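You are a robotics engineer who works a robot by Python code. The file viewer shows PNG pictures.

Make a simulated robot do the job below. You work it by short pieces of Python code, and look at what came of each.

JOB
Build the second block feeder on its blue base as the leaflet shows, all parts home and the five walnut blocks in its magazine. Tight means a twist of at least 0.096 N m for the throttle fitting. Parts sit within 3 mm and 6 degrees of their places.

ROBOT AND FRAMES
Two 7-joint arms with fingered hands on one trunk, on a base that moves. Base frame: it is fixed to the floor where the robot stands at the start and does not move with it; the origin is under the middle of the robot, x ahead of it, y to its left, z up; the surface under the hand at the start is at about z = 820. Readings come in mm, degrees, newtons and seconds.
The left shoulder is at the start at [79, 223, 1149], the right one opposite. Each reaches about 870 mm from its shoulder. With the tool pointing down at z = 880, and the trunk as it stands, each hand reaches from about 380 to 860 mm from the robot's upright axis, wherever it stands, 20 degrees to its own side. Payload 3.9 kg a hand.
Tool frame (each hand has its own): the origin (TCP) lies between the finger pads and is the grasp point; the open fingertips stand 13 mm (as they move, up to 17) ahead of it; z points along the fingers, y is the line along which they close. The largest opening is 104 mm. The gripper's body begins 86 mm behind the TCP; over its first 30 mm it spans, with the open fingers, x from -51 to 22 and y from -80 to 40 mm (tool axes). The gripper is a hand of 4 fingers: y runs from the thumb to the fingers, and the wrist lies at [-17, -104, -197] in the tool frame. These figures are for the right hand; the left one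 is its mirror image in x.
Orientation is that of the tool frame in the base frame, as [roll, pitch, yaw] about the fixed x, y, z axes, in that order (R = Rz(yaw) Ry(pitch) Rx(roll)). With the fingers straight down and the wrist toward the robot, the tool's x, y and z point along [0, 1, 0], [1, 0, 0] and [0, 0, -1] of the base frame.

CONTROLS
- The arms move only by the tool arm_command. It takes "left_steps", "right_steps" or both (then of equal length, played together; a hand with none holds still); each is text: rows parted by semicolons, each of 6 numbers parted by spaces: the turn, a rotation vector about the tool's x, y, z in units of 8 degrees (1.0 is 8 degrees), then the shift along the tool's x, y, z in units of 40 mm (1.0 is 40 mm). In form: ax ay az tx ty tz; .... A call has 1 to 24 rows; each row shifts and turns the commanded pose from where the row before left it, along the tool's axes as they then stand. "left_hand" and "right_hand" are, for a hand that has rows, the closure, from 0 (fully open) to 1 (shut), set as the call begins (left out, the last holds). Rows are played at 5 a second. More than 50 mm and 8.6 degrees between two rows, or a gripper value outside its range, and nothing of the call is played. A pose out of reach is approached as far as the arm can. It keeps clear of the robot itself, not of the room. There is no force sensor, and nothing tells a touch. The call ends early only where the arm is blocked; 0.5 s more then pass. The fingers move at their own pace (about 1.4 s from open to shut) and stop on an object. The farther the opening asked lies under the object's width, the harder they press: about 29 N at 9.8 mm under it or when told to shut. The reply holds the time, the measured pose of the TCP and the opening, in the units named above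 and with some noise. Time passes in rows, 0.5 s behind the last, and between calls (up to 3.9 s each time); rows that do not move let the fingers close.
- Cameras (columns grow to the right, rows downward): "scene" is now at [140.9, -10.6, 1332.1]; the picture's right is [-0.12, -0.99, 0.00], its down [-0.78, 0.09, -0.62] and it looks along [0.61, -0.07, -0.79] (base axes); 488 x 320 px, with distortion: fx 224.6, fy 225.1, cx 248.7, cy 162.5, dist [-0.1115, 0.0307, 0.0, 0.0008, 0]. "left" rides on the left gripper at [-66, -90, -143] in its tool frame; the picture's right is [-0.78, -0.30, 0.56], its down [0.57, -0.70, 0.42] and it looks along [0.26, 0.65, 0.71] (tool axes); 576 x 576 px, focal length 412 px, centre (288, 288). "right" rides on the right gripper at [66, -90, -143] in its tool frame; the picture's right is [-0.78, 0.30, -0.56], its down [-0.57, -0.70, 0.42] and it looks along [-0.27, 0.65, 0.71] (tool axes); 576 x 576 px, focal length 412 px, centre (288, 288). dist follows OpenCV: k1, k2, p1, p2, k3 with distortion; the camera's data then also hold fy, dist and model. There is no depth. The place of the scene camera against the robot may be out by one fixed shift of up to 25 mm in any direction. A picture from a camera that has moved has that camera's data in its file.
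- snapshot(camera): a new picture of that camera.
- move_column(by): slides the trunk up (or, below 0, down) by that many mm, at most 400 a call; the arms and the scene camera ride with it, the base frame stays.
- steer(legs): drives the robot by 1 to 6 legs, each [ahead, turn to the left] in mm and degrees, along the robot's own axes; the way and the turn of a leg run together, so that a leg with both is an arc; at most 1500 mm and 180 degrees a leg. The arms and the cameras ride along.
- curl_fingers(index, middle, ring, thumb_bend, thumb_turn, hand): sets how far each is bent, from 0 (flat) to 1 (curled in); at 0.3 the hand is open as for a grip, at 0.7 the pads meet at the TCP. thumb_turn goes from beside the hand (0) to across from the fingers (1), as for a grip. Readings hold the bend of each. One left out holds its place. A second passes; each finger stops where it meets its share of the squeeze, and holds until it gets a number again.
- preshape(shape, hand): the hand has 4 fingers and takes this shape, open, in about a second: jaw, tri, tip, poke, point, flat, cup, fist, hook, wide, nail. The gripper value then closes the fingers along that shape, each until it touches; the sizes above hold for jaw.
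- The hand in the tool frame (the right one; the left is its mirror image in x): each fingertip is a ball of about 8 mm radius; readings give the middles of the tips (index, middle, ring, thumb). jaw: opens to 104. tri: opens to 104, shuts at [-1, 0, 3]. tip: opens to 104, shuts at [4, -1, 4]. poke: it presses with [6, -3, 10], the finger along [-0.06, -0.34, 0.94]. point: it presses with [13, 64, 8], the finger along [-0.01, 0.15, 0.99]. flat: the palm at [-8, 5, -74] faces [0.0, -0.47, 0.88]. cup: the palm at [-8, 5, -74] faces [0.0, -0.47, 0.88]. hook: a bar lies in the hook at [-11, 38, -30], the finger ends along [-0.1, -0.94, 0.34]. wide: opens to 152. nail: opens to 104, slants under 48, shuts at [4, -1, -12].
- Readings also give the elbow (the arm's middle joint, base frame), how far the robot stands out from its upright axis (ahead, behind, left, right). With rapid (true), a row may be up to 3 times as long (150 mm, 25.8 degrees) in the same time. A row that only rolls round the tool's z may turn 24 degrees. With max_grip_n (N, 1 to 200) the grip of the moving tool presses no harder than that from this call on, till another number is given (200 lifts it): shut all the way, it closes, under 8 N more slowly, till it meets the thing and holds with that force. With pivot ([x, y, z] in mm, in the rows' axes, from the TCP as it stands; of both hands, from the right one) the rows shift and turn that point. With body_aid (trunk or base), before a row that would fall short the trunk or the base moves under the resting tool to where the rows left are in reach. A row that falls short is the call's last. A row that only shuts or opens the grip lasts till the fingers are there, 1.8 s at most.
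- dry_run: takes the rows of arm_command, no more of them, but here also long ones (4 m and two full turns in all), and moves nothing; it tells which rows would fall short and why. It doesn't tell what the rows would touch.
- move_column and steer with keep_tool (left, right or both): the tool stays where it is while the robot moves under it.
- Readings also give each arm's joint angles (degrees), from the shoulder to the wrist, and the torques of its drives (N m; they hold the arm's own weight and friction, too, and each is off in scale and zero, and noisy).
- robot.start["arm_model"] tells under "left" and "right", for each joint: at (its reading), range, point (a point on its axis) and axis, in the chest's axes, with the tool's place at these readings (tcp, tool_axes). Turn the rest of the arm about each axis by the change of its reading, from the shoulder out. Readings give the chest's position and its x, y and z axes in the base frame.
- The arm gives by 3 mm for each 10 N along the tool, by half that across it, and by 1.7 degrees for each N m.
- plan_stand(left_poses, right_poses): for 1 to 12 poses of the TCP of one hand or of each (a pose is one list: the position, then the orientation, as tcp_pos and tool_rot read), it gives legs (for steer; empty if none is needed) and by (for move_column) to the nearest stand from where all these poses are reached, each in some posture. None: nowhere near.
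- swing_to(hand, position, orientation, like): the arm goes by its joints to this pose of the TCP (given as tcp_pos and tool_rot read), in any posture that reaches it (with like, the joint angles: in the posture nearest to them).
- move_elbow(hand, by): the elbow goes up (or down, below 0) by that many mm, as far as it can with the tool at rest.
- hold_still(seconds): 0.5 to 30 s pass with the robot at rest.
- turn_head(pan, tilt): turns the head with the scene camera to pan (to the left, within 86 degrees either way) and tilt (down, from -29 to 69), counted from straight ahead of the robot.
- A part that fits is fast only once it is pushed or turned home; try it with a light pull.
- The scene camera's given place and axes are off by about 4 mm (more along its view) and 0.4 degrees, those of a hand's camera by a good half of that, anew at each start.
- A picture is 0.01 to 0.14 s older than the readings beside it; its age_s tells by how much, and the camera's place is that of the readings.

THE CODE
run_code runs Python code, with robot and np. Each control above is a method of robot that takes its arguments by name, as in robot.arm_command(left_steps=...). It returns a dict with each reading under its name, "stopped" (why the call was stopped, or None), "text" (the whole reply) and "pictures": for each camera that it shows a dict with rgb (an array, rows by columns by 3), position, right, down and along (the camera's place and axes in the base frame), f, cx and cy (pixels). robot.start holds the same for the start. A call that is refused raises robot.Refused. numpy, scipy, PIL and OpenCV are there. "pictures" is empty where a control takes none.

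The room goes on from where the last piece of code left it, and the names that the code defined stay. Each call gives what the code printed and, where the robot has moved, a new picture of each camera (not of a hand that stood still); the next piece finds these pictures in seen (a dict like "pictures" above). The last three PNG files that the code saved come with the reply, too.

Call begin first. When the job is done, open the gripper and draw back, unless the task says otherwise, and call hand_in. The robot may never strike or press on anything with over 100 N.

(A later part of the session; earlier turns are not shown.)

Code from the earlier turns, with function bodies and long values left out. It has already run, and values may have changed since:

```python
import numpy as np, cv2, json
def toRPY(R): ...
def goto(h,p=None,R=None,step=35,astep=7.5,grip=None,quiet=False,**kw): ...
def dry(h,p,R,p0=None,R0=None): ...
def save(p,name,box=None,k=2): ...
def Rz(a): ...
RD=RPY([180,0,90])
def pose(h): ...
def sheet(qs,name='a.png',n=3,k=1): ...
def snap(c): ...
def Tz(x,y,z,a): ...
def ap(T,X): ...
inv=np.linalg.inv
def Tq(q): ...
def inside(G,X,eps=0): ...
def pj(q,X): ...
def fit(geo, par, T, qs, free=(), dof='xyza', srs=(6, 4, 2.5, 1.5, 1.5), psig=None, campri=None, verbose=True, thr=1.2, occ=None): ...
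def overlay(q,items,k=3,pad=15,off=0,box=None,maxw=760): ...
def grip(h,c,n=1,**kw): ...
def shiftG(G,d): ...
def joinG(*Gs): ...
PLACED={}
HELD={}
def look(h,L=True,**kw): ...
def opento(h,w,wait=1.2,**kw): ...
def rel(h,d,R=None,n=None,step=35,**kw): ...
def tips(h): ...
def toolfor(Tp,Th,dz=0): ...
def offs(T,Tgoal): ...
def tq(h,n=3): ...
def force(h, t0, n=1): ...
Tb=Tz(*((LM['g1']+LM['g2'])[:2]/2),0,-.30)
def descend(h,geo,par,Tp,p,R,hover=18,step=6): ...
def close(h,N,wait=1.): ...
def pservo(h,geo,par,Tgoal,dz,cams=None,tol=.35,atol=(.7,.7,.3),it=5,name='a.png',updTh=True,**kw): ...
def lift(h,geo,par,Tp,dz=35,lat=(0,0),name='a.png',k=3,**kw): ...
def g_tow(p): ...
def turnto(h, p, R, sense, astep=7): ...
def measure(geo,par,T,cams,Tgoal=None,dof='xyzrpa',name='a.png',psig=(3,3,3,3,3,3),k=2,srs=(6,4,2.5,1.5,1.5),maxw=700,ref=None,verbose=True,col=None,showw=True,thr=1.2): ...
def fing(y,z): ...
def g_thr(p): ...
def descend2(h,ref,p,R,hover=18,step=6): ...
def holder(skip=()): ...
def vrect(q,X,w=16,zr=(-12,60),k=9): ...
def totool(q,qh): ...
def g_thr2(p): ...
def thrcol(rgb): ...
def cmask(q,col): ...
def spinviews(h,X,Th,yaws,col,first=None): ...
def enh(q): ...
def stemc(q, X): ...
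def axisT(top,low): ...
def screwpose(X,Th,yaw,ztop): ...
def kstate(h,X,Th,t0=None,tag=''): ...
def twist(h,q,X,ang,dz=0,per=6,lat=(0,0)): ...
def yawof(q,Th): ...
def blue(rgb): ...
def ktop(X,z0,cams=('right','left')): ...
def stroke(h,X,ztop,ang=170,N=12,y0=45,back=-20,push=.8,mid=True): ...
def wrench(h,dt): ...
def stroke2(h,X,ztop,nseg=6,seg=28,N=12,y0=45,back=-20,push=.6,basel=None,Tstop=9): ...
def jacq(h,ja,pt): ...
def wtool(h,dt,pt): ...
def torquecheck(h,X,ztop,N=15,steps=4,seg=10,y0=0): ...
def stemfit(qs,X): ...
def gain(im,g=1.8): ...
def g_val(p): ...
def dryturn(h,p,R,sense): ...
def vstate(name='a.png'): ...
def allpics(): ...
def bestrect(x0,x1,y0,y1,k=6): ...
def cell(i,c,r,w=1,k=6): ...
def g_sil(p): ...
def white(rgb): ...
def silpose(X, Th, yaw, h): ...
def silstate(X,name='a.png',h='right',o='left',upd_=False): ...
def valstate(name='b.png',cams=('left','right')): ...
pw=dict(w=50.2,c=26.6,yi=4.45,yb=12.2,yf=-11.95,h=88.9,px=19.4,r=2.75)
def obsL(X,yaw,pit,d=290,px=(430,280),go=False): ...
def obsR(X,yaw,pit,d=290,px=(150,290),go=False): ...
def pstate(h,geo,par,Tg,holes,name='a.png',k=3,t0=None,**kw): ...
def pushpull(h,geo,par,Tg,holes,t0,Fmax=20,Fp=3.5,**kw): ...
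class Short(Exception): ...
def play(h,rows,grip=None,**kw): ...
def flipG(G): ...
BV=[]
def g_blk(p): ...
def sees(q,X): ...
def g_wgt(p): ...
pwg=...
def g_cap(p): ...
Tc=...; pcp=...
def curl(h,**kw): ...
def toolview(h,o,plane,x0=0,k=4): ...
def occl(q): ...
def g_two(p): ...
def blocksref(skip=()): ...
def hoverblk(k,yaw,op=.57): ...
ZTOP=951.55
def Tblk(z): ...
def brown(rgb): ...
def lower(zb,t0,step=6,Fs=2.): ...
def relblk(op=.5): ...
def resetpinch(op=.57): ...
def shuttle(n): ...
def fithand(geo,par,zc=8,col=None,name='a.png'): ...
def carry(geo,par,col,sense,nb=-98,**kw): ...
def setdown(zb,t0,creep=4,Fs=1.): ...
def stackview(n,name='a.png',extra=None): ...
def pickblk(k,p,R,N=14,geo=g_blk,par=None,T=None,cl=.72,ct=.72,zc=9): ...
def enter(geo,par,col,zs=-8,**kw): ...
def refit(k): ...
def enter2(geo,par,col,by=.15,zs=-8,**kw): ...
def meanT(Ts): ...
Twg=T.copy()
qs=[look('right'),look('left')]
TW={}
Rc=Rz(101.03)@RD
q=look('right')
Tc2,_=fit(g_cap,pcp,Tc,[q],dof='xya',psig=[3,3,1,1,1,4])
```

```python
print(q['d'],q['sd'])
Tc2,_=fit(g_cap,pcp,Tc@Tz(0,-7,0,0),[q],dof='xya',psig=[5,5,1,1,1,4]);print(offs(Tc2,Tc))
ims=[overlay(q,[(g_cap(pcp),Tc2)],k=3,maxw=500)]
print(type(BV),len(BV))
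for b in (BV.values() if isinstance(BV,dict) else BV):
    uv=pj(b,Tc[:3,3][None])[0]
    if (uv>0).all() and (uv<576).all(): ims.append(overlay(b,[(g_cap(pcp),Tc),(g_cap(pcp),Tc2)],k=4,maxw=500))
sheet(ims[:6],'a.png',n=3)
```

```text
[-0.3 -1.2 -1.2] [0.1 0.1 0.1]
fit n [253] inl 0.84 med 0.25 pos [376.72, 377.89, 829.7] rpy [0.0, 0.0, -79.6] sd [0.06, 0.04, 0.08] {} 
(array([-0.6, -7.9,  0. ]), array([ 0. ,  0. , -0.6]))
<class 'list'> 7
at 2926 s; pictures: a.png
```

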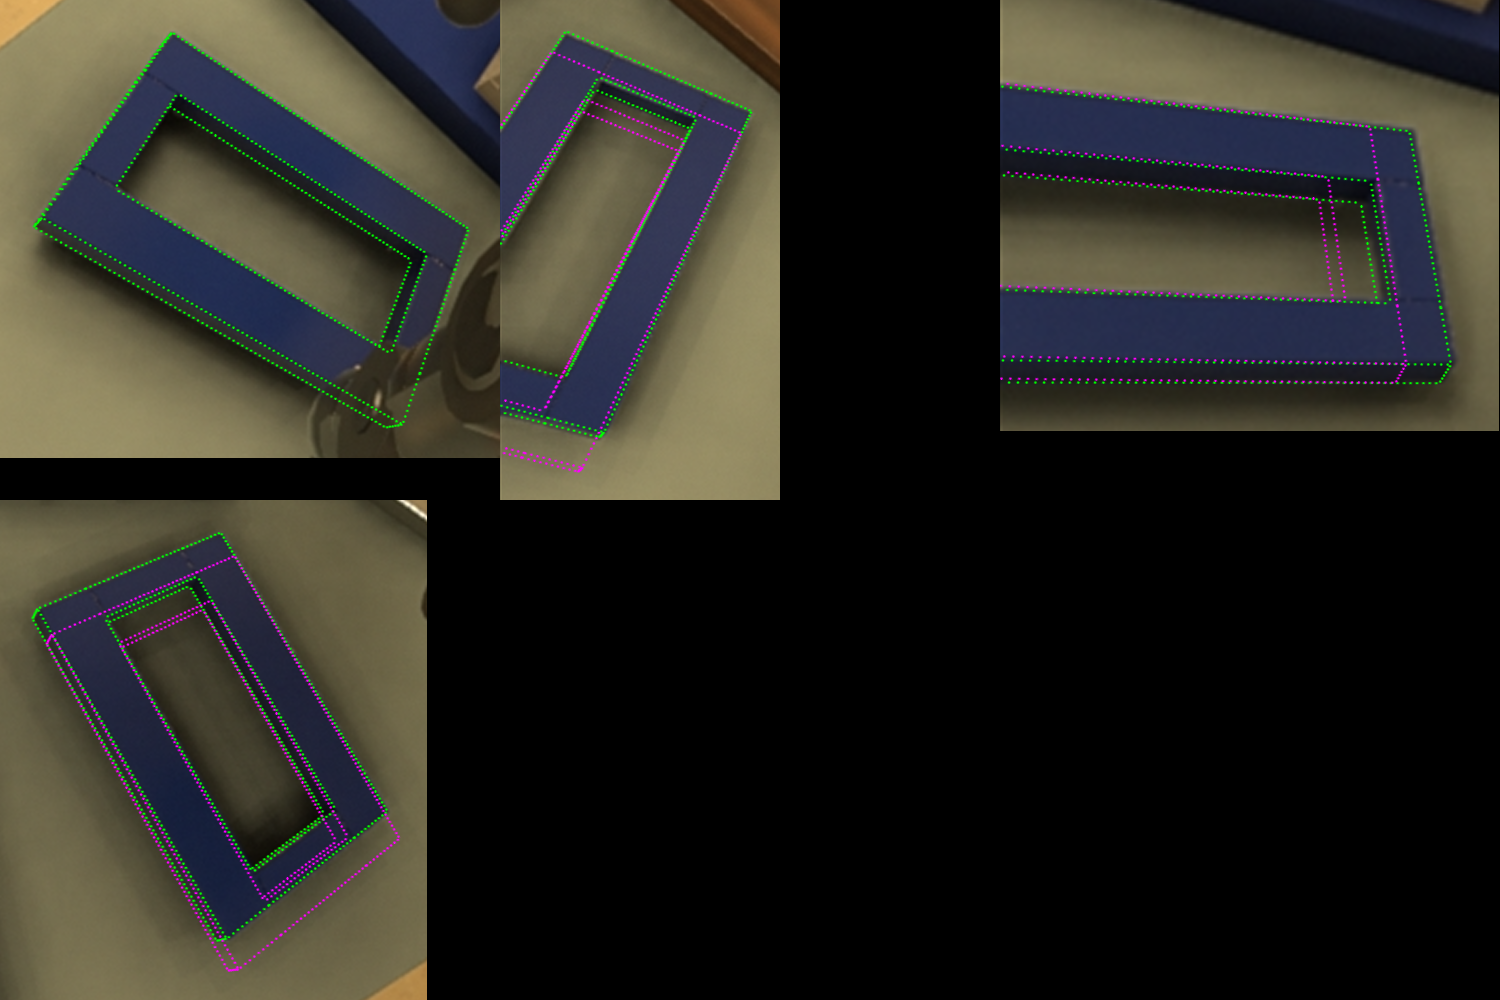

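```python
Tc=Tc2.copy()
Rc=Rz(-79.6+180)@RD
pc=Tc[:3,3]+[0,0,7.6]
q=descend('right',g_cap,pcp,Tc,pc,Rc,hover=20)
tips('right')
save(overlay(q,[(g_cap(pcp),Tc)],k=4,maxw=900),'a.png',k=1)
```

```text
servo end 3 [376.9, 378.3, 857.9] [0.13, 0.39, 0.59] [-0.52, 0.05, -0.07]
 at [-0.   1.1 -1. ] F [-0.1  0.3 -0.4]
right w 74.6 [[10.6, 45.0, 4.1], [-11.2, 44.4, 3.5], [-30.4, -6.8, -54.4], [-0.1, -46.7, 2.5]] [0.41, 0.41, 0.95, 0.41, 0.99]
at 2931 s; pictures: scene, right, a.png
```

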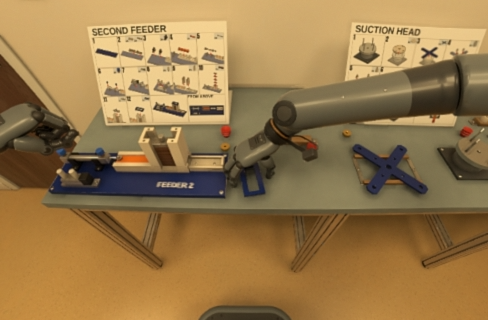

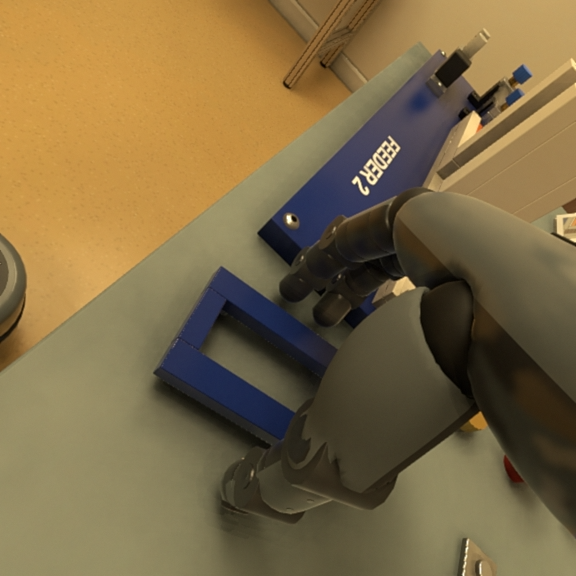

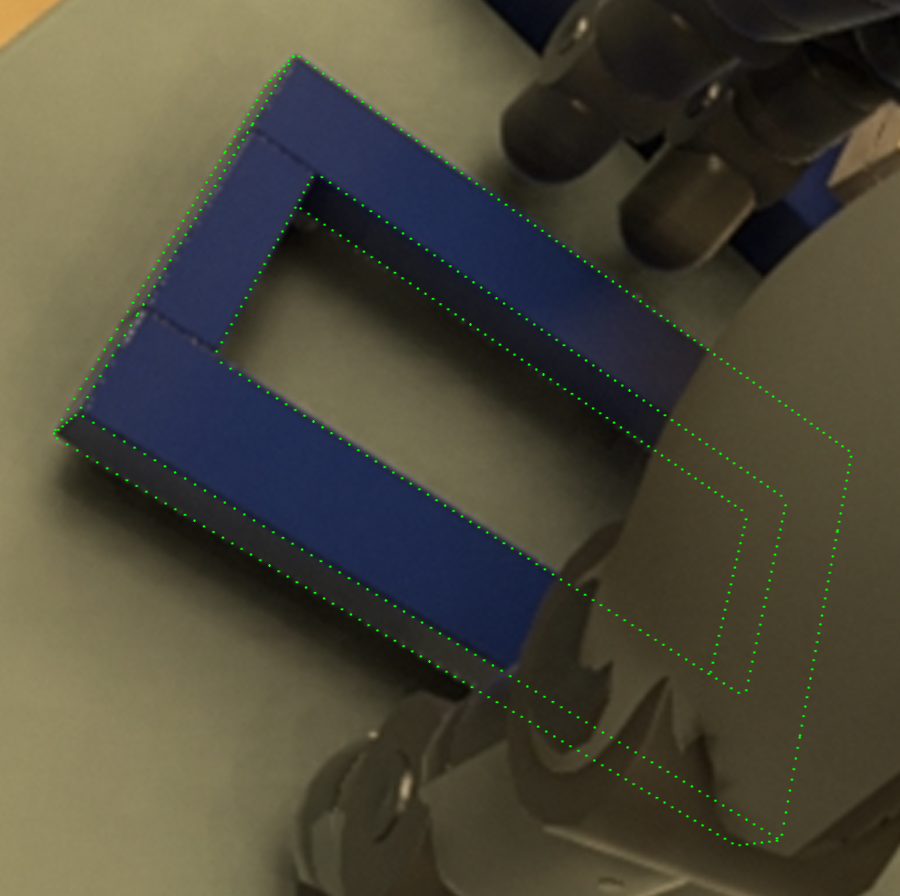

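```python
close('right',22,wait=1.2)
Th=lift('right',g_cap,pcp,Tc,dz=35)
print(Th.round(3).tolist())
```

```text
right w 45.1 [[10.1, 31.1, 4.3], [-10.8, 30.6, 5.0], [-30.6, -5.3, -63.8], [-0.3, -33.4, 2.8]] [0.52, 0.52, 1.0, 0.56, 1.0]
 moved by grip [-0.4 -0.3  0.8] [ 0.  -0.7  0.3]
fit n [155] inl 0.92 med 0.11 pos [376.13, 376.54, 866.28] rpy [0.59, -0.81, -79.67] sd [0.06, 0.31, 0.49, 0.32, 0.28, 0.14] {} 
 in hand [-0.04, -1.32, 6.06] change [0.25, -0.13, 0.6] [0.54, -0.2, -0.35]
right w 44.9 [[10.1, 31.1, 4.3], [-10.8, 30.6, 5.0], [-30.6, -5.3, -63.8], [-0.3, -33.4, 2.8]] [0.52, 0.52, 1.0, 0.57, 1.0]
[[0.001, -1.0, 0.01, -0.036], [-1.0, -0.001, 0.014, -1.317], [-0.014, -0.01, -1.0, 6.058], [0.0, 0.0, 0.0, 1.0]]
at 2935 s; pictures: scene, right, a.png
```

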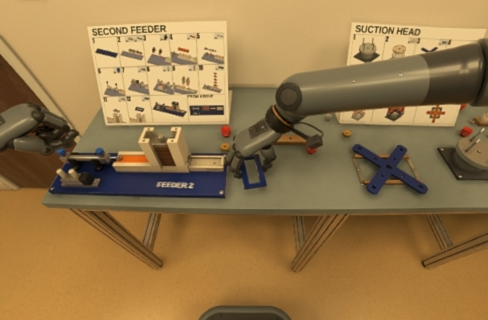

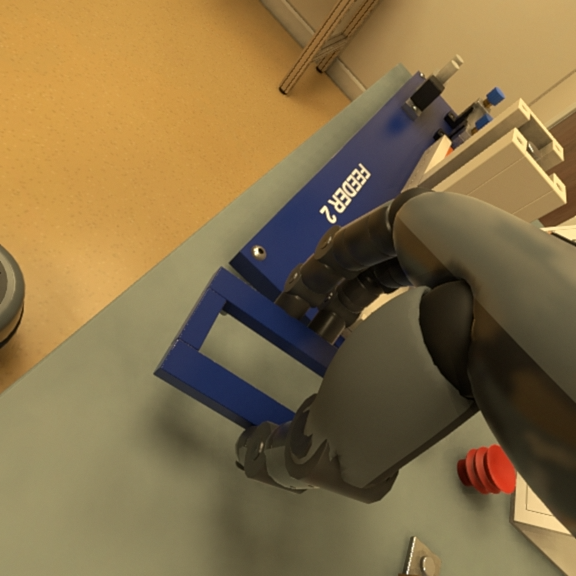

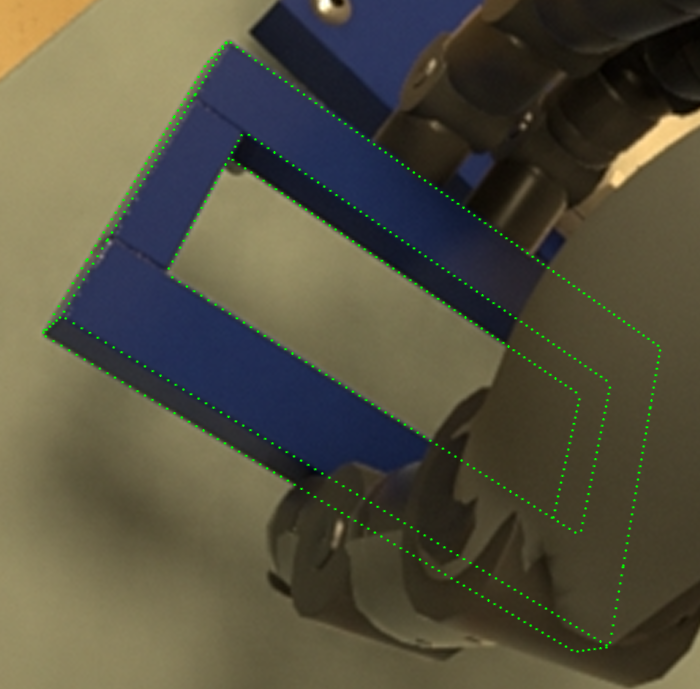

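```python
TgC=Tb@Tz(-.4,-66.1,ZTOP,180-.25)
p0,R0=pose('right');goto('right',[p0[0],p0[1],930],step=15,quiet=True);goto('right',[390,385,1020],step=20,quiet=True)
p,R=toolfor(TgC,HELD['right'][1],dz=45);print(p,toRPY(R))
turnto('right',[415,440,1020],R,-1)
goto('right',[p[0],p[1],1015],R,step=25,quiet=True);goto('right',p,R,step=10,quiet=True);tips('right')
T,qs=measure(g_cap,pcp,Tq(snap('right'))@HELD['right'][1],['right','left'],TgC,name='a.png',k=4)
HELD['right']=(g_cap(pcp),inv(Tq(qs[0]))@T)
save(qs[1]['rgb'],'b.png',k=2)
```

```text
[ 420.6  593.7 1002.6] [179.2  -0.6  89.5]
right turned -101 [-0.3  0.3 -0.3] [ 0.1 -0.   0.2] [136.2, 44.2, -118.2, 125.4, 77.6, -52.6, 111.8]
right w 44.9 [[10.1, 31.1, 4.3], [-10.8, 30.6, 5.0], [-30.6, -5.3, -63.8], [-0.3, -33.4, 2.8]] [0.52, 0.52, 1.0, 0.57, 1.0]
fit n [145, 206] inl 0.85 med 0.18 pos [420.1, 594.18, 995.6] rpy [-0.44, 0.9, 179.46] sd [0.25, 0.19, 0.2, 0.09, 0.11, 0.12] {} off 0.1
 off goal [-0.75, -0.47, 44.05] [-0.44, 0.9, 0.02] cam shifts [[-0.0, 0.2, 0.0], [0.2, 0.5, -1.0]]
at 2944 s; pictures: scene, right, a.png, b.png
```

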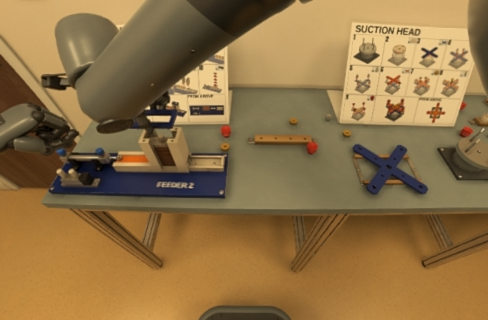

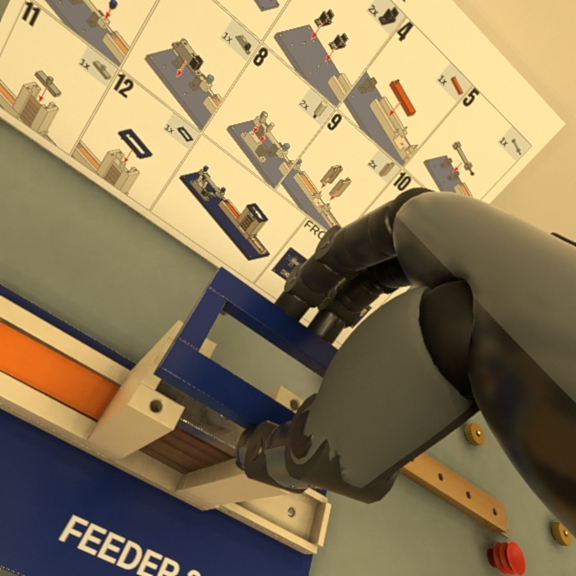

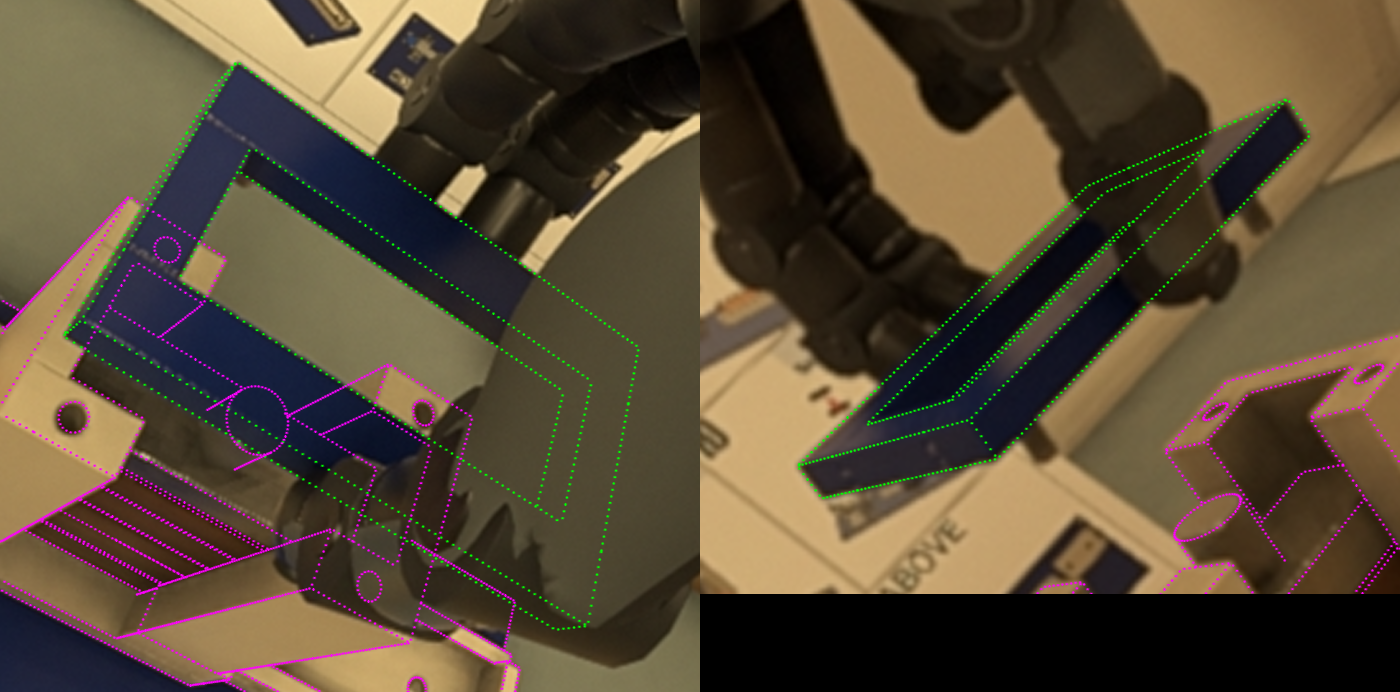

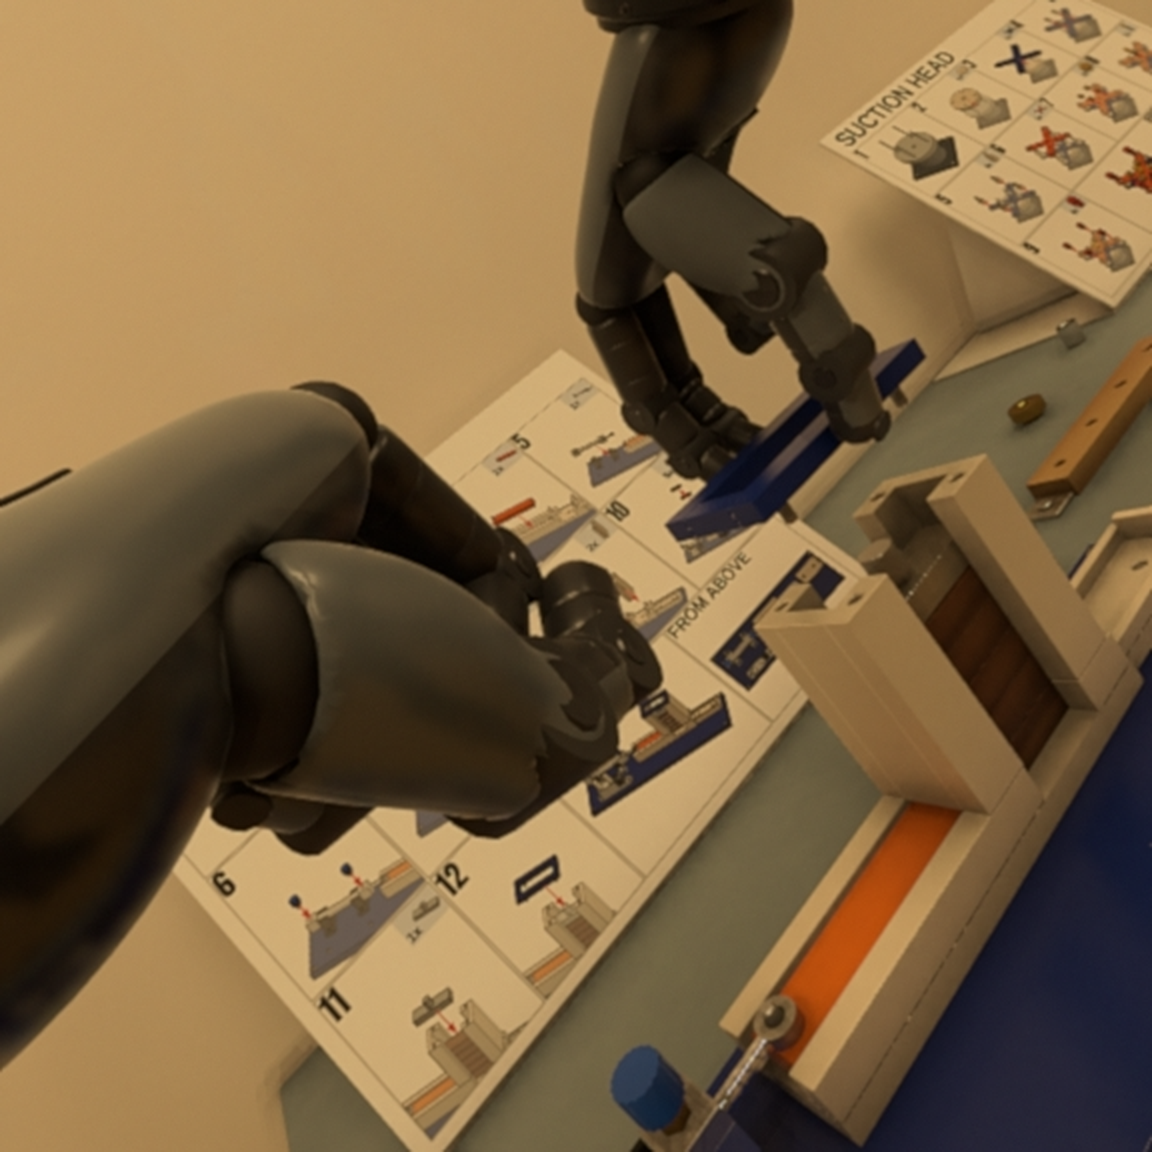

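```python
def g_cap2(p):
    G=g_cap(p);G['cyl']=[(2,sx*p['px'],sy*p['py'],-p['pl'],1,p['pr']) for sx in(-1,1) for sy in(-1,1)];return G
pc2=dict(pcp,px=19.4,py=34.,pl=10.,pr=2.1)
T2,pc3=fit(g_cap2,pc2,T,qs,free=('py','pl','pr','w','L','h','wi','Li'),dof='xyzrpa',psig=[1,1,1,1,1,1],campri=.2,srs=(3,2.5,1.5,1.5))
T3,pc4=fit(g_cap2,pc2,T,qs,free=('px','py','pl','pr'),dof='xyzrpa',psig=[1,1,1,1,1,1],campri=.2,srs=(3,2.5,1.5,1.5))
sheet([overlay(q,[(g_cap2(pc4),T3)],k=6,maxw=760,off=o) for q,o in zip(qs,fit.off)],'a.png',n=2)
```

```text
fit n [146, 230] inl 0.88 med 0.16 pos [420.14, 594.52, 995.59] rpy [-0.35, 0.82, 179.37] sd [0.27, 0.28, 0.25, 0.1, 0.14, 0.13] {'py': 33.83, 'pl': 8.79, 'pr': 1.97, 'w': 53.69, 'L': 94.44, 'h': 7.85, 'wi': 27.32, 'Li': 76.05} off 0.1
fit n [149, 233] inl 0.86 med 0.16 pos [420.15, 594.2, 995.57] rpy [-0.43, 0.91, 179.47] sd [0.22, 0.18, 0.19, 0.08, 0.1, 0.11] {'px': 19.16, 'py': 33.96, 'pl': 8.77, 'pr': 1.96} off 0.0
at 2944 s; pictures: a.png
```

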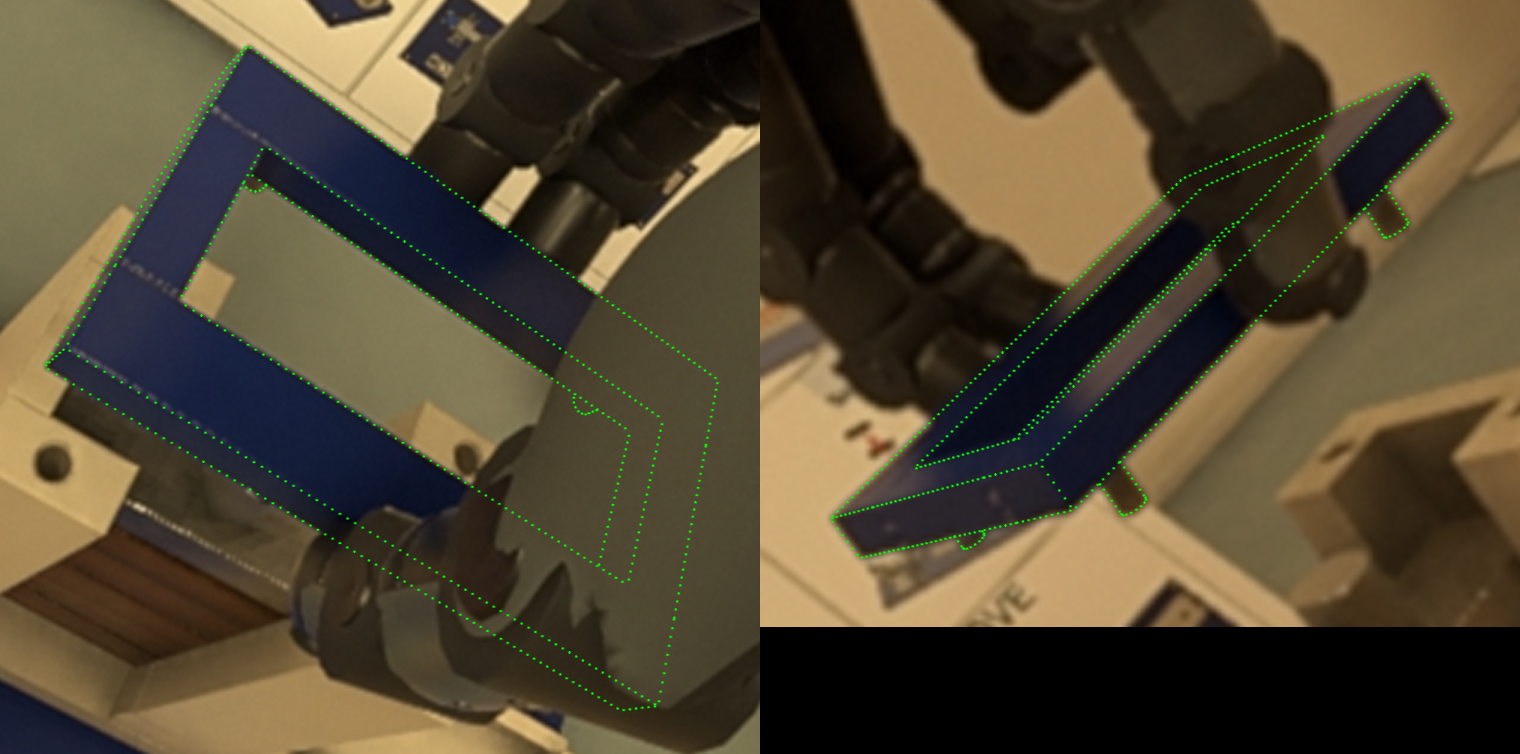

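```python
pc2=dict(pcp,px=19.3,py=33.95,pl=8.8,pr=1.97,L=94.8,Li=76.4,w=53.6,wi=27.4)
HELD['right']=(g_cap2(pc2),HELD['right'][1])
HC=np.array([[sx*19.3,sy*33.95,-9.] for sy in(-1,1) for sx in(-1,1)])
T,qs=pservo('right',g_cap2,pc2,TgC,15,it=4,k=4,atol=(.6,.6,.3),tol=.4)
T,e,a,F=pstate('right',g_cap2,pc2,TgC,HC,k=4)
```

```text
part 0 [-0.84, -0.67, 29.0] [-0.41, 0.84, 0.03]
 part 1 [0.06, -0.01, 0.05] [-0.43, 0.33, -0.07]
e [-0.0, 0.0, 15.0] a [-0.4, 0.4, -0.1] holes [[0.0, 0.1, 15.4], [0.0, 0.1, 15.2], [-0.0, 0.1, 14.9], [-0.0, 0.1, 14.7]] F [0.0, 0.0, 0.0] inh 7.8
at 2946 s; pictures: scene, right, a.png
```

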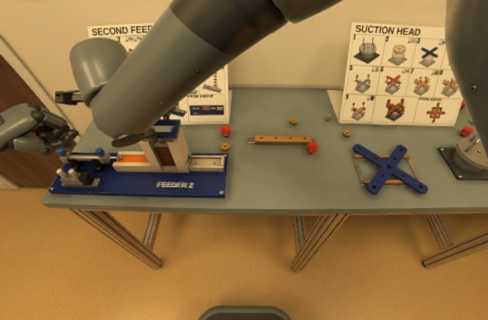

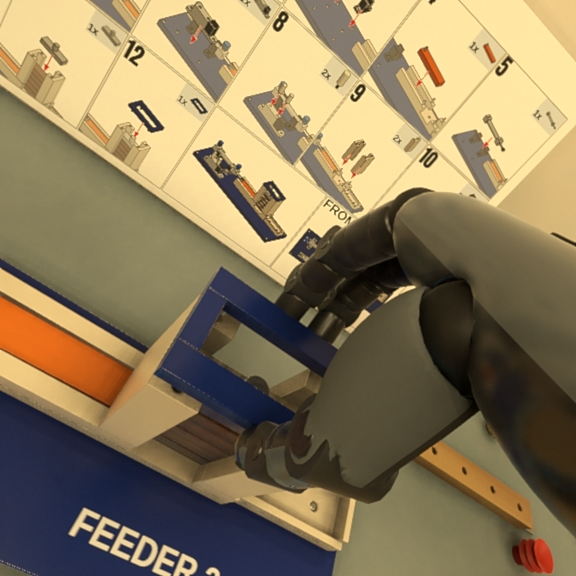

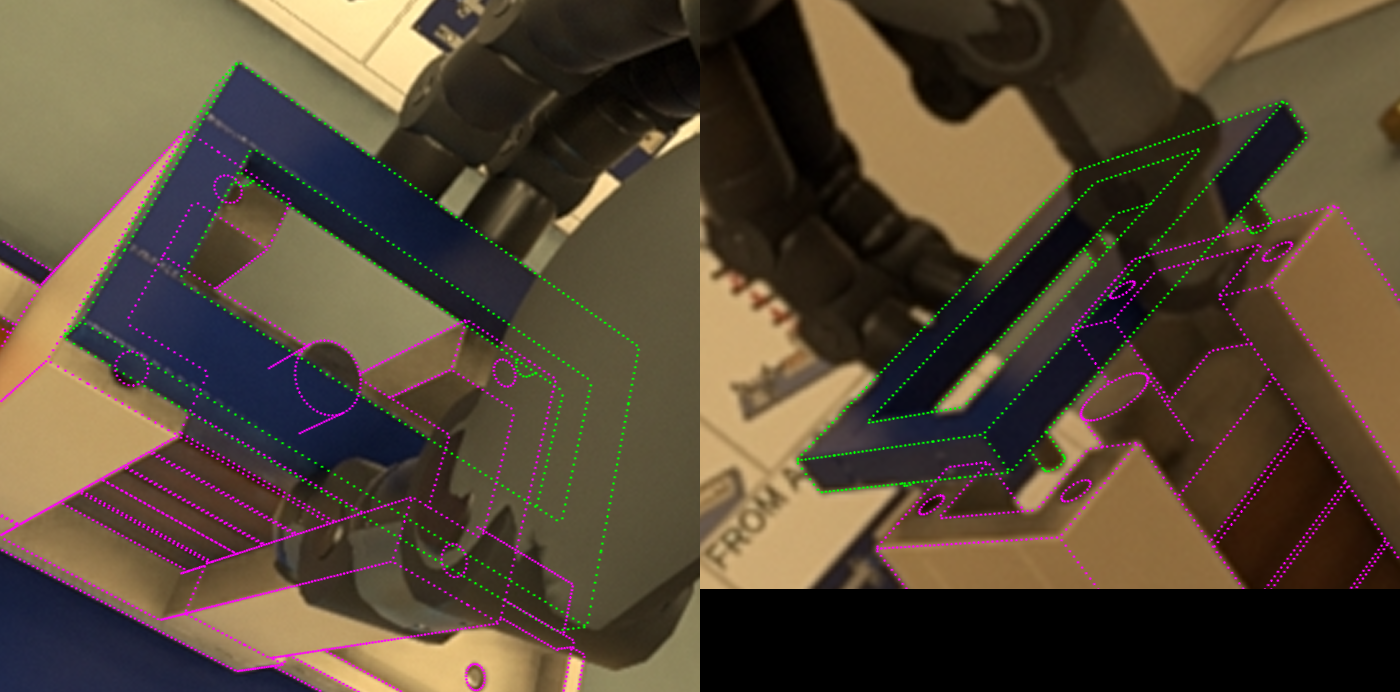

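```python
t0=tq('right',3)
for i in range(12):
    lat=-.45*e[:2]*(abs(e[:2])>.25)
    dz=-2. if (abs(e[:2]).max()<.5 or e[2]>12.5 or e[2]<8) else -.3
    rel('right',[lat[0],lat[1],dz],step=2)
    T,e,a,F=pstate('right',g_cap2,pc2,TgC,HC,k=4,t0=t0)
    if F[2]<-2 or e[2]<4: break
```

```text
e [0.1, 0.1, 13.8] a [-0.4, 0.3, -0.0] holes [[0.1, 0.2, 14.2], [0.1, 0.2, 14.0], [0.1, 0.2, 13.7], [0.1, 0.2, 13.5]] F [0.7, 0.6, -0.8] inh 7.8
e [0.3, 0.4, 11.5] a [-0.4, 0.3, -0.0] holes [[0.4, 0.5, 11.8], [0.4, 0.5, 11.6], [0.4, 0.5, 11.3], [0.4, 0.5, 11.1]] F [0.4, 0.3, -0.5] inh 7.8
e [-0.7, -0.4, 9.6] a [-0.4, 0.3, -0.0] holes [[-0.7, -0.3, 9.9], [-0.7, -0.3, 9.7], [-0.7, -0.3, 9.5], [-0.7, -0.3, 9.3]] F [0.4, 0.3, -0.5] inh 7.8
e [-0.6, -0.2, 9.6] a [-0.4, 0.3, -0.0] holes [[-0.6, -0.1, 9.9], [-0.6, -0.1, 9.7], [-0.6, -0.1, 9.4], [-0.6, -0.1, 9.3]] F [0.3, 0.4, -0.6] inh 7.8
e [-0.5, 0.0, 9.2] a [-0.4, 0.2, 0.0] holes [[-0.5, 0.1, 9.5], [-0.5, 0.1, 9.3], [-0.5, 0.1, 9.0], [-0.5, 0.1, 8.8]] F [0.1, 0.1, -0.4] inh 7.8
e [-0.2, -0.5, 8.6] a [-0.3, 0.3, -0.0] holes [[-0.1, -0.4, 8.9], [-0.1, -0.4, 8.7], [-0.2, -0.4, 8.5], [-0.2, -0.4, 8.3]] F [0.1, 0.0, -0.2] inh 7.8
e [0.5, -0.1, 6.8] a [-0.5, 0.2, 0.1] holes [[0.5, 0.0, 7.2], [0.5, -0.0, 7.0], [0.6, 0.0, 6.6], [0.6, -0.0, 6.4]] F [0.7, 0.3, -0.7] inh 7.7
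e [0.7, -0.5, 4.0] a [-0.4, 0.3, -0.0] holes [[0.7, -0.5, 4.3], [0.7, -0.5, 4.1], [0.7, -0.5, 3.8], [0.7, -0.5, 3.6]] F [0.3, -0.2, 0.1] inh 7.8
at 2955 s; pictures: scene, right, a.png
```

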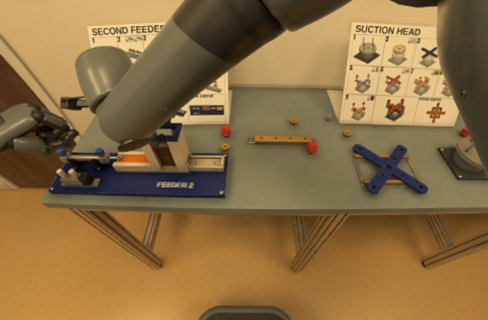

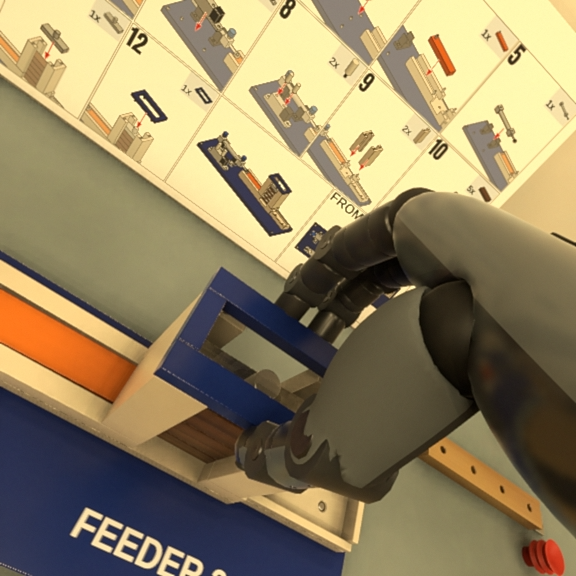

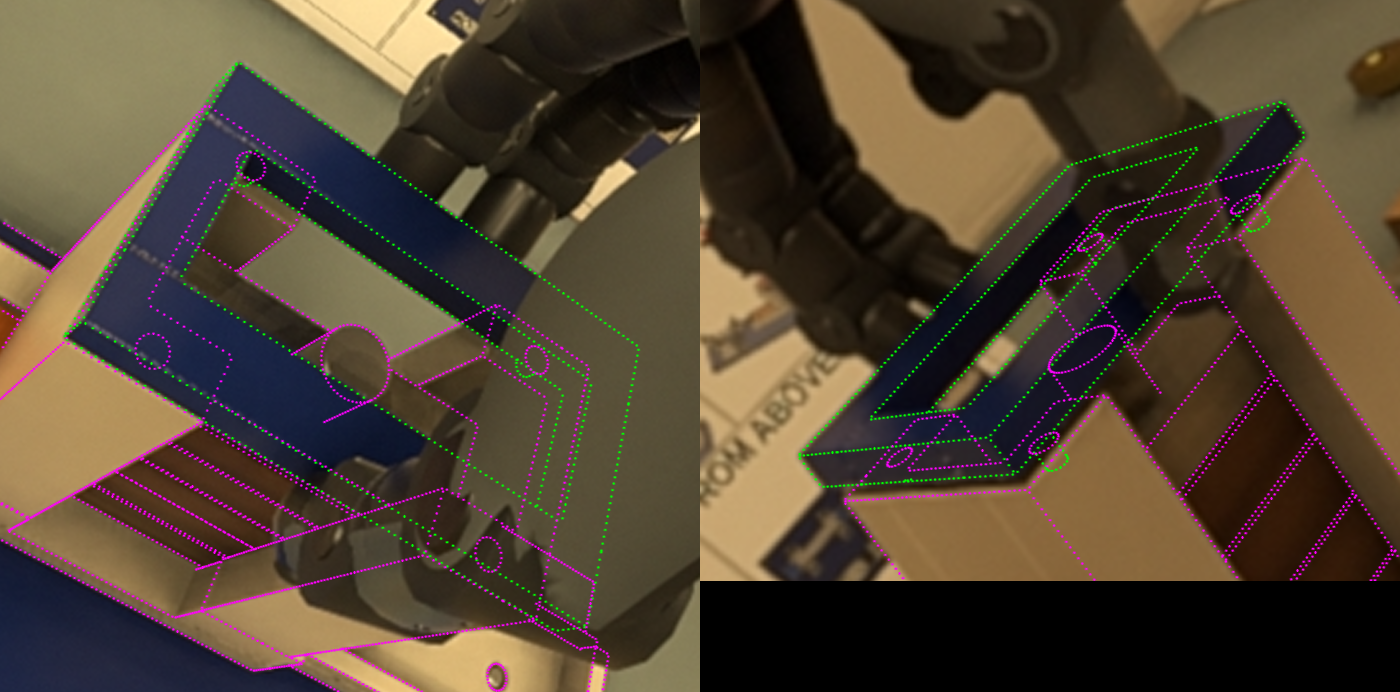

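```python
grip('right',1,max_grip_n=29)
for i in range(14):
    lat=-.4*e[:2]*(abs(e[:2])>.3) if F[2]>-2 else -.12*F[:2]
    rel('right',[lat[0],lat[1],-1.8],step=2)
    T,e,a,F=pstate('right',g_cap2,pc2,TgC,HC,k=4,t0=t0)
    if F[2]<-19 or abs(a[:2]).max()>2.5 or np.hypot(*F[:2])>5 or HELD['right'][1][2,3]<3.5: break
tips('right')
```

```text
e [-0.1, -0.1, 2.8] a [0.4, -0.0, -0.6] holes [[0.3, -0.4, 2.6], [0.3, 0.0, 2.6], [-0.5, -0.4, 3.0], [-0.5, 0.0, 3.0]] F [0.3, 0.1, -0.8] inh 8.0
e [0.1, 0.1, 1.2] a [0.2, -0.0, -0.7] holes [[0.5, -0.2, 1.0], [0.5, 0.3, 1.1], [-0.3, -0.1, 1.3], [-0.3, 0.3, 1.3]] F [0.5, 0.3, -1.8] inh 8.0
e [0.0, 0.0, 1.2] a [0.2, -0.0, 0.1] holes [[-0.0, 0.0, 1.1], [-0.0, -0.0, 1.1], [0.1, 0.0, 1.3], [0.1, -0.0, 1.3]] F [1.0, 0.3, -4.7] inh 7.7
e [0.1, -0.0, 1.2] a [0.2, -0.0, 0.1] holes [[0.0, -0.0, 1.1], [0.0, -0.1, 1.1], [0.1, -0.0, 1.3], [0.1, -0.1, 1.3]] F [1.0, -0.9, -6.4] inh 7.6
e [0.1, -0.1, 1.1] a [0.2, 0.0, 0.1] holes [[-0.0, -0.1, 1.0], [-0.0, -0.2, 1.0], [0.2, -0.1, 1.2], [0.1, -0.2, 1.2]] F [-0.3, -1.3, -9.0] inh 7.3
e [-0.1, -0.1, 1.1] a [0.2, 0.1, 0.2] holes [[-0.2, -0.1, 1.0], [-0.2, -0.2, 1.0], [0.1, -0.1, 1.2], [0.1, -0.2, 1.2]] F [1.5, 0.5, -10.9] inh 7.2
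e [0.0, -0.0, 1.0] a [0.2, 0.1, 0.0] holes [[0.0, -0.1, 0.9], [0.0, -0.1, 0.9], [0.1, -0.1, 1.2], [0.1, -0.1, 1.1]] F [1.7, 0.5, -13.9] inh 7.0
e [0.0, -0.0, 1.0] a [0.2, 0.1, 0.1] holes [[-0.0, -0.0, 0.9], [-0.0, -0.0, 0.8], [0.1, -0.0, 1.1], [0.1, -0.0, 1.0]] F [1.9, 1.1, -17.7] inh 6.7
e [-0.0, 0.1, 1.0] a [0.2, 0.1, 0.1] holes [[-0.1, 0.1, 0.9], [-0.1, 0.0, 0.9], [0.0, 0.1, 1.1], [0.0, 0.0, 1.1]] F [1.1, 0.9, -17.9] inh 6.5
e [-0.0, -0.1, 1.0] a [0.2, 0.0, 0.1] holes [[-0.1, -0.0, 0.9], [-0.1, -0.1, 0.9], [0.0, -0.0, 1.1], [0.0, -0.1, 1.1]] F [2.3, 0.3, -21.7] inh 6.2
right w 42.2 [[9.5, 30.5, 3.3], [-11.0, 30.5, 3.0], [-30.7, -3.7, -65.0], [-1.2, -33.2, 2.9]] [0.53, 0.53, 1.0, 0.6, 1.0]
at 2965 s; pictures: scene, right, a.png
```

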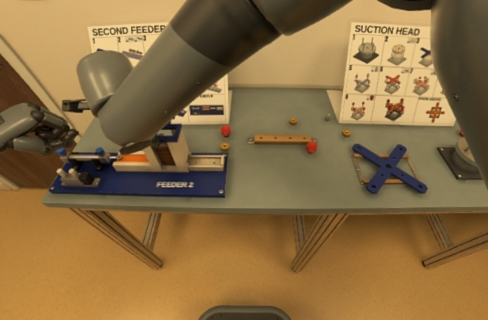

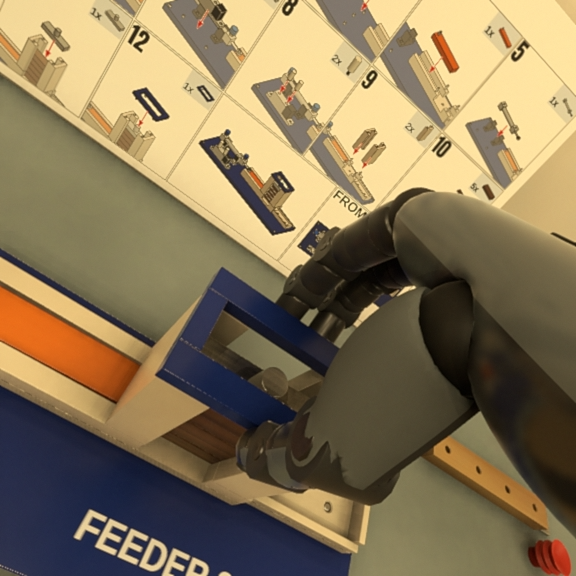

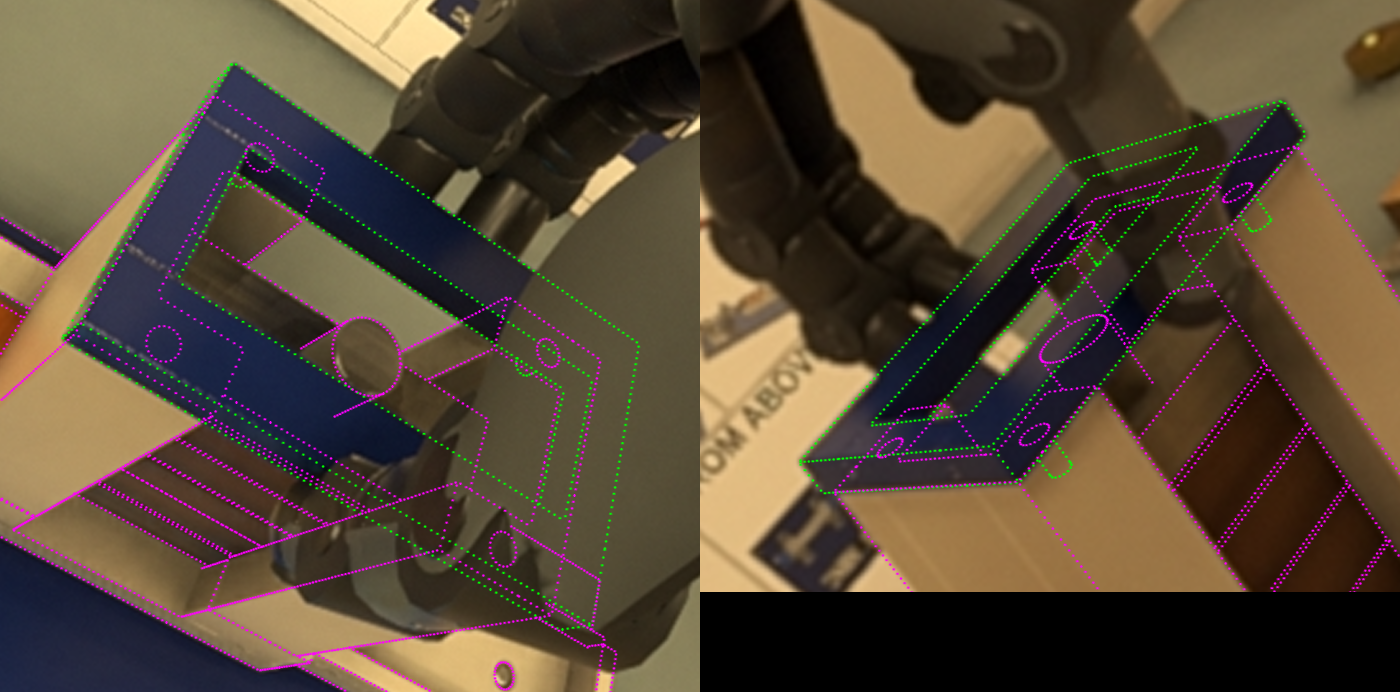

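```python
for i in range(5):
    lat=-.15*F[:2]
    rel('right',[lat[0],lat[1],-1.8],step=2)
    T,e,a,F=pstate('right',g_cap2,pc2,TgC,HC,k=4,t0=t0)
    if F[2]<-28 or abs(a[:2]).max()>2.5 or np.hypot(*F[:2])>5 or HELD['right'][1][2,3]<3.5: break
tips('right')
```

```text
e [-0.1, -0.0, 1.0] a [0.2, 0.0, 0.1] holes [[-0.2, -0.0, 0.9], [-0.2, -0.1, 0.9], [-0.0, -0.0, 1.1], [-0.0, -0.1, 1.1]] F [0.1, -0.8, -22.0] inh 5.8
e [-0.1, -0.1, 1.0] a [0.1, 0.0, 0.1] holes [[-0.2, -0.1, 1.0], [-0.2, -0.2, 1.0], [-0.0, -0.1, 1.1], [-0.0, -0.2, 1.1]] F [0.4, -0.8, -25.0] inh 5.1
e [-0.1, 0.0, 1.1] a [0.1, 0.0, 0.1] holes [[-0.2, 0.0, 1.0], [-0.2, -0.0, 1.0], [-0.1, 0.0, 1.1], [-0.1, -0.1, 1.1]] F [1.1, 0.9, -26.5] inh 4.2
e [-2.5, -0.2, -13.9] a [6.1, -0.5, -2.9] holes [[-0.9, -2.4, -17.6], [-0.8, -0.4, -17.4], [-4.3, -1.9, -10.4], [-4.2, 0.1, -10.1]] F [0.8, 0.7, -8.5] inh 3.9
right w 22.5 [[7.8, 16.2, 1.9], [-11.4, 12.0, 0.5], [-30.4, -4.3, -67.1], [0.6, -9.1, -1.2]] [0.65, 0.7, 1.0, 0.62, 1.0]
at 2969 s; pictures: scene, right, a.png
```

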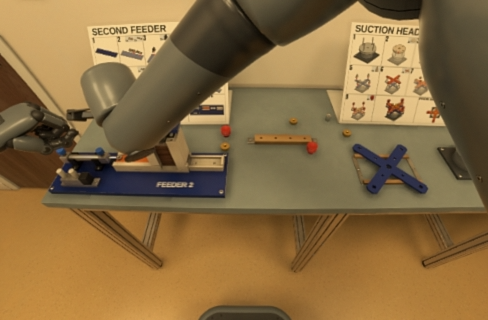

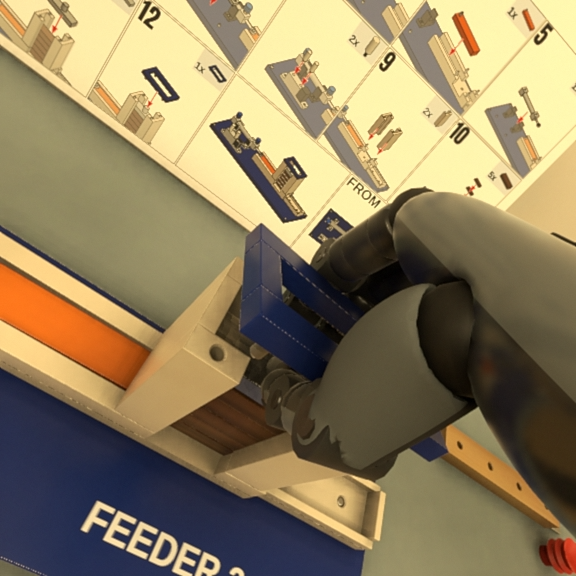

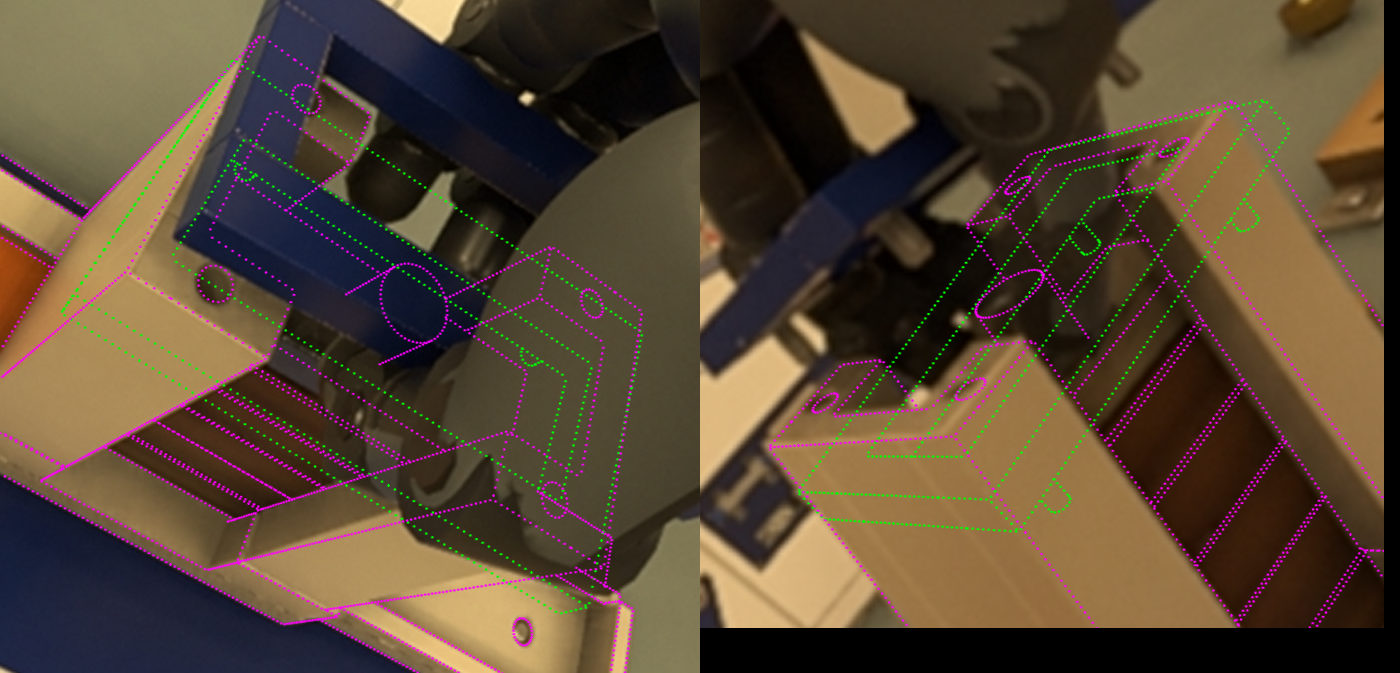

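```python
HELD.pop('right',None)
qr=look('right');ql=look('left');tips('right');print(qr['tcp'],toRPY(qr['R']),force('right',t0,3))
print(ap(inv(Tblk(0)),qr['tcp']+qr['tips']@qr['R'].T))
def crop(q,X,r=130,k=3,g=.7):
    u,v=pj(q,np.array(X,float)[None])[0].astype(int);im=q['rgb'][max(v-r,0):v+r,max(u-r,0):u+r]
    return (255*(cv2.resize(im,None,fx=k,fy=k,interpolation=cv2.INTER_CUBIC)/255.)**g).clip(0,255).astype(np.uint8)
X=TgC[:3,3]+[0,0,15]
save(crop(qr,X,150,3.5),'a.png',k=1);save(crop(ql,X,130,4),'b.png',k=1)
```

```text
right w 22.5 [[7.8, 16.2, 1.9], [-11.4, 12.0, 0.5], [-30.4, -4.3, -67.1], [0.6, -9.1, -1.2]] [0.65, 0.7, 1.0, 0.62, 1.0]
[417.8 594.1 942.2] [179.6  -0.2  89.5] [ 1.2  0.6 -8.6]
[[  14.4    8.2  940.5]
 [  10.3  -11.   941.7]
 [  -6.5  -30.3 1009.1]
 [ -10.9    1.   943.3]]
at 2970 s; pictures: scene, a.png, b.png
```

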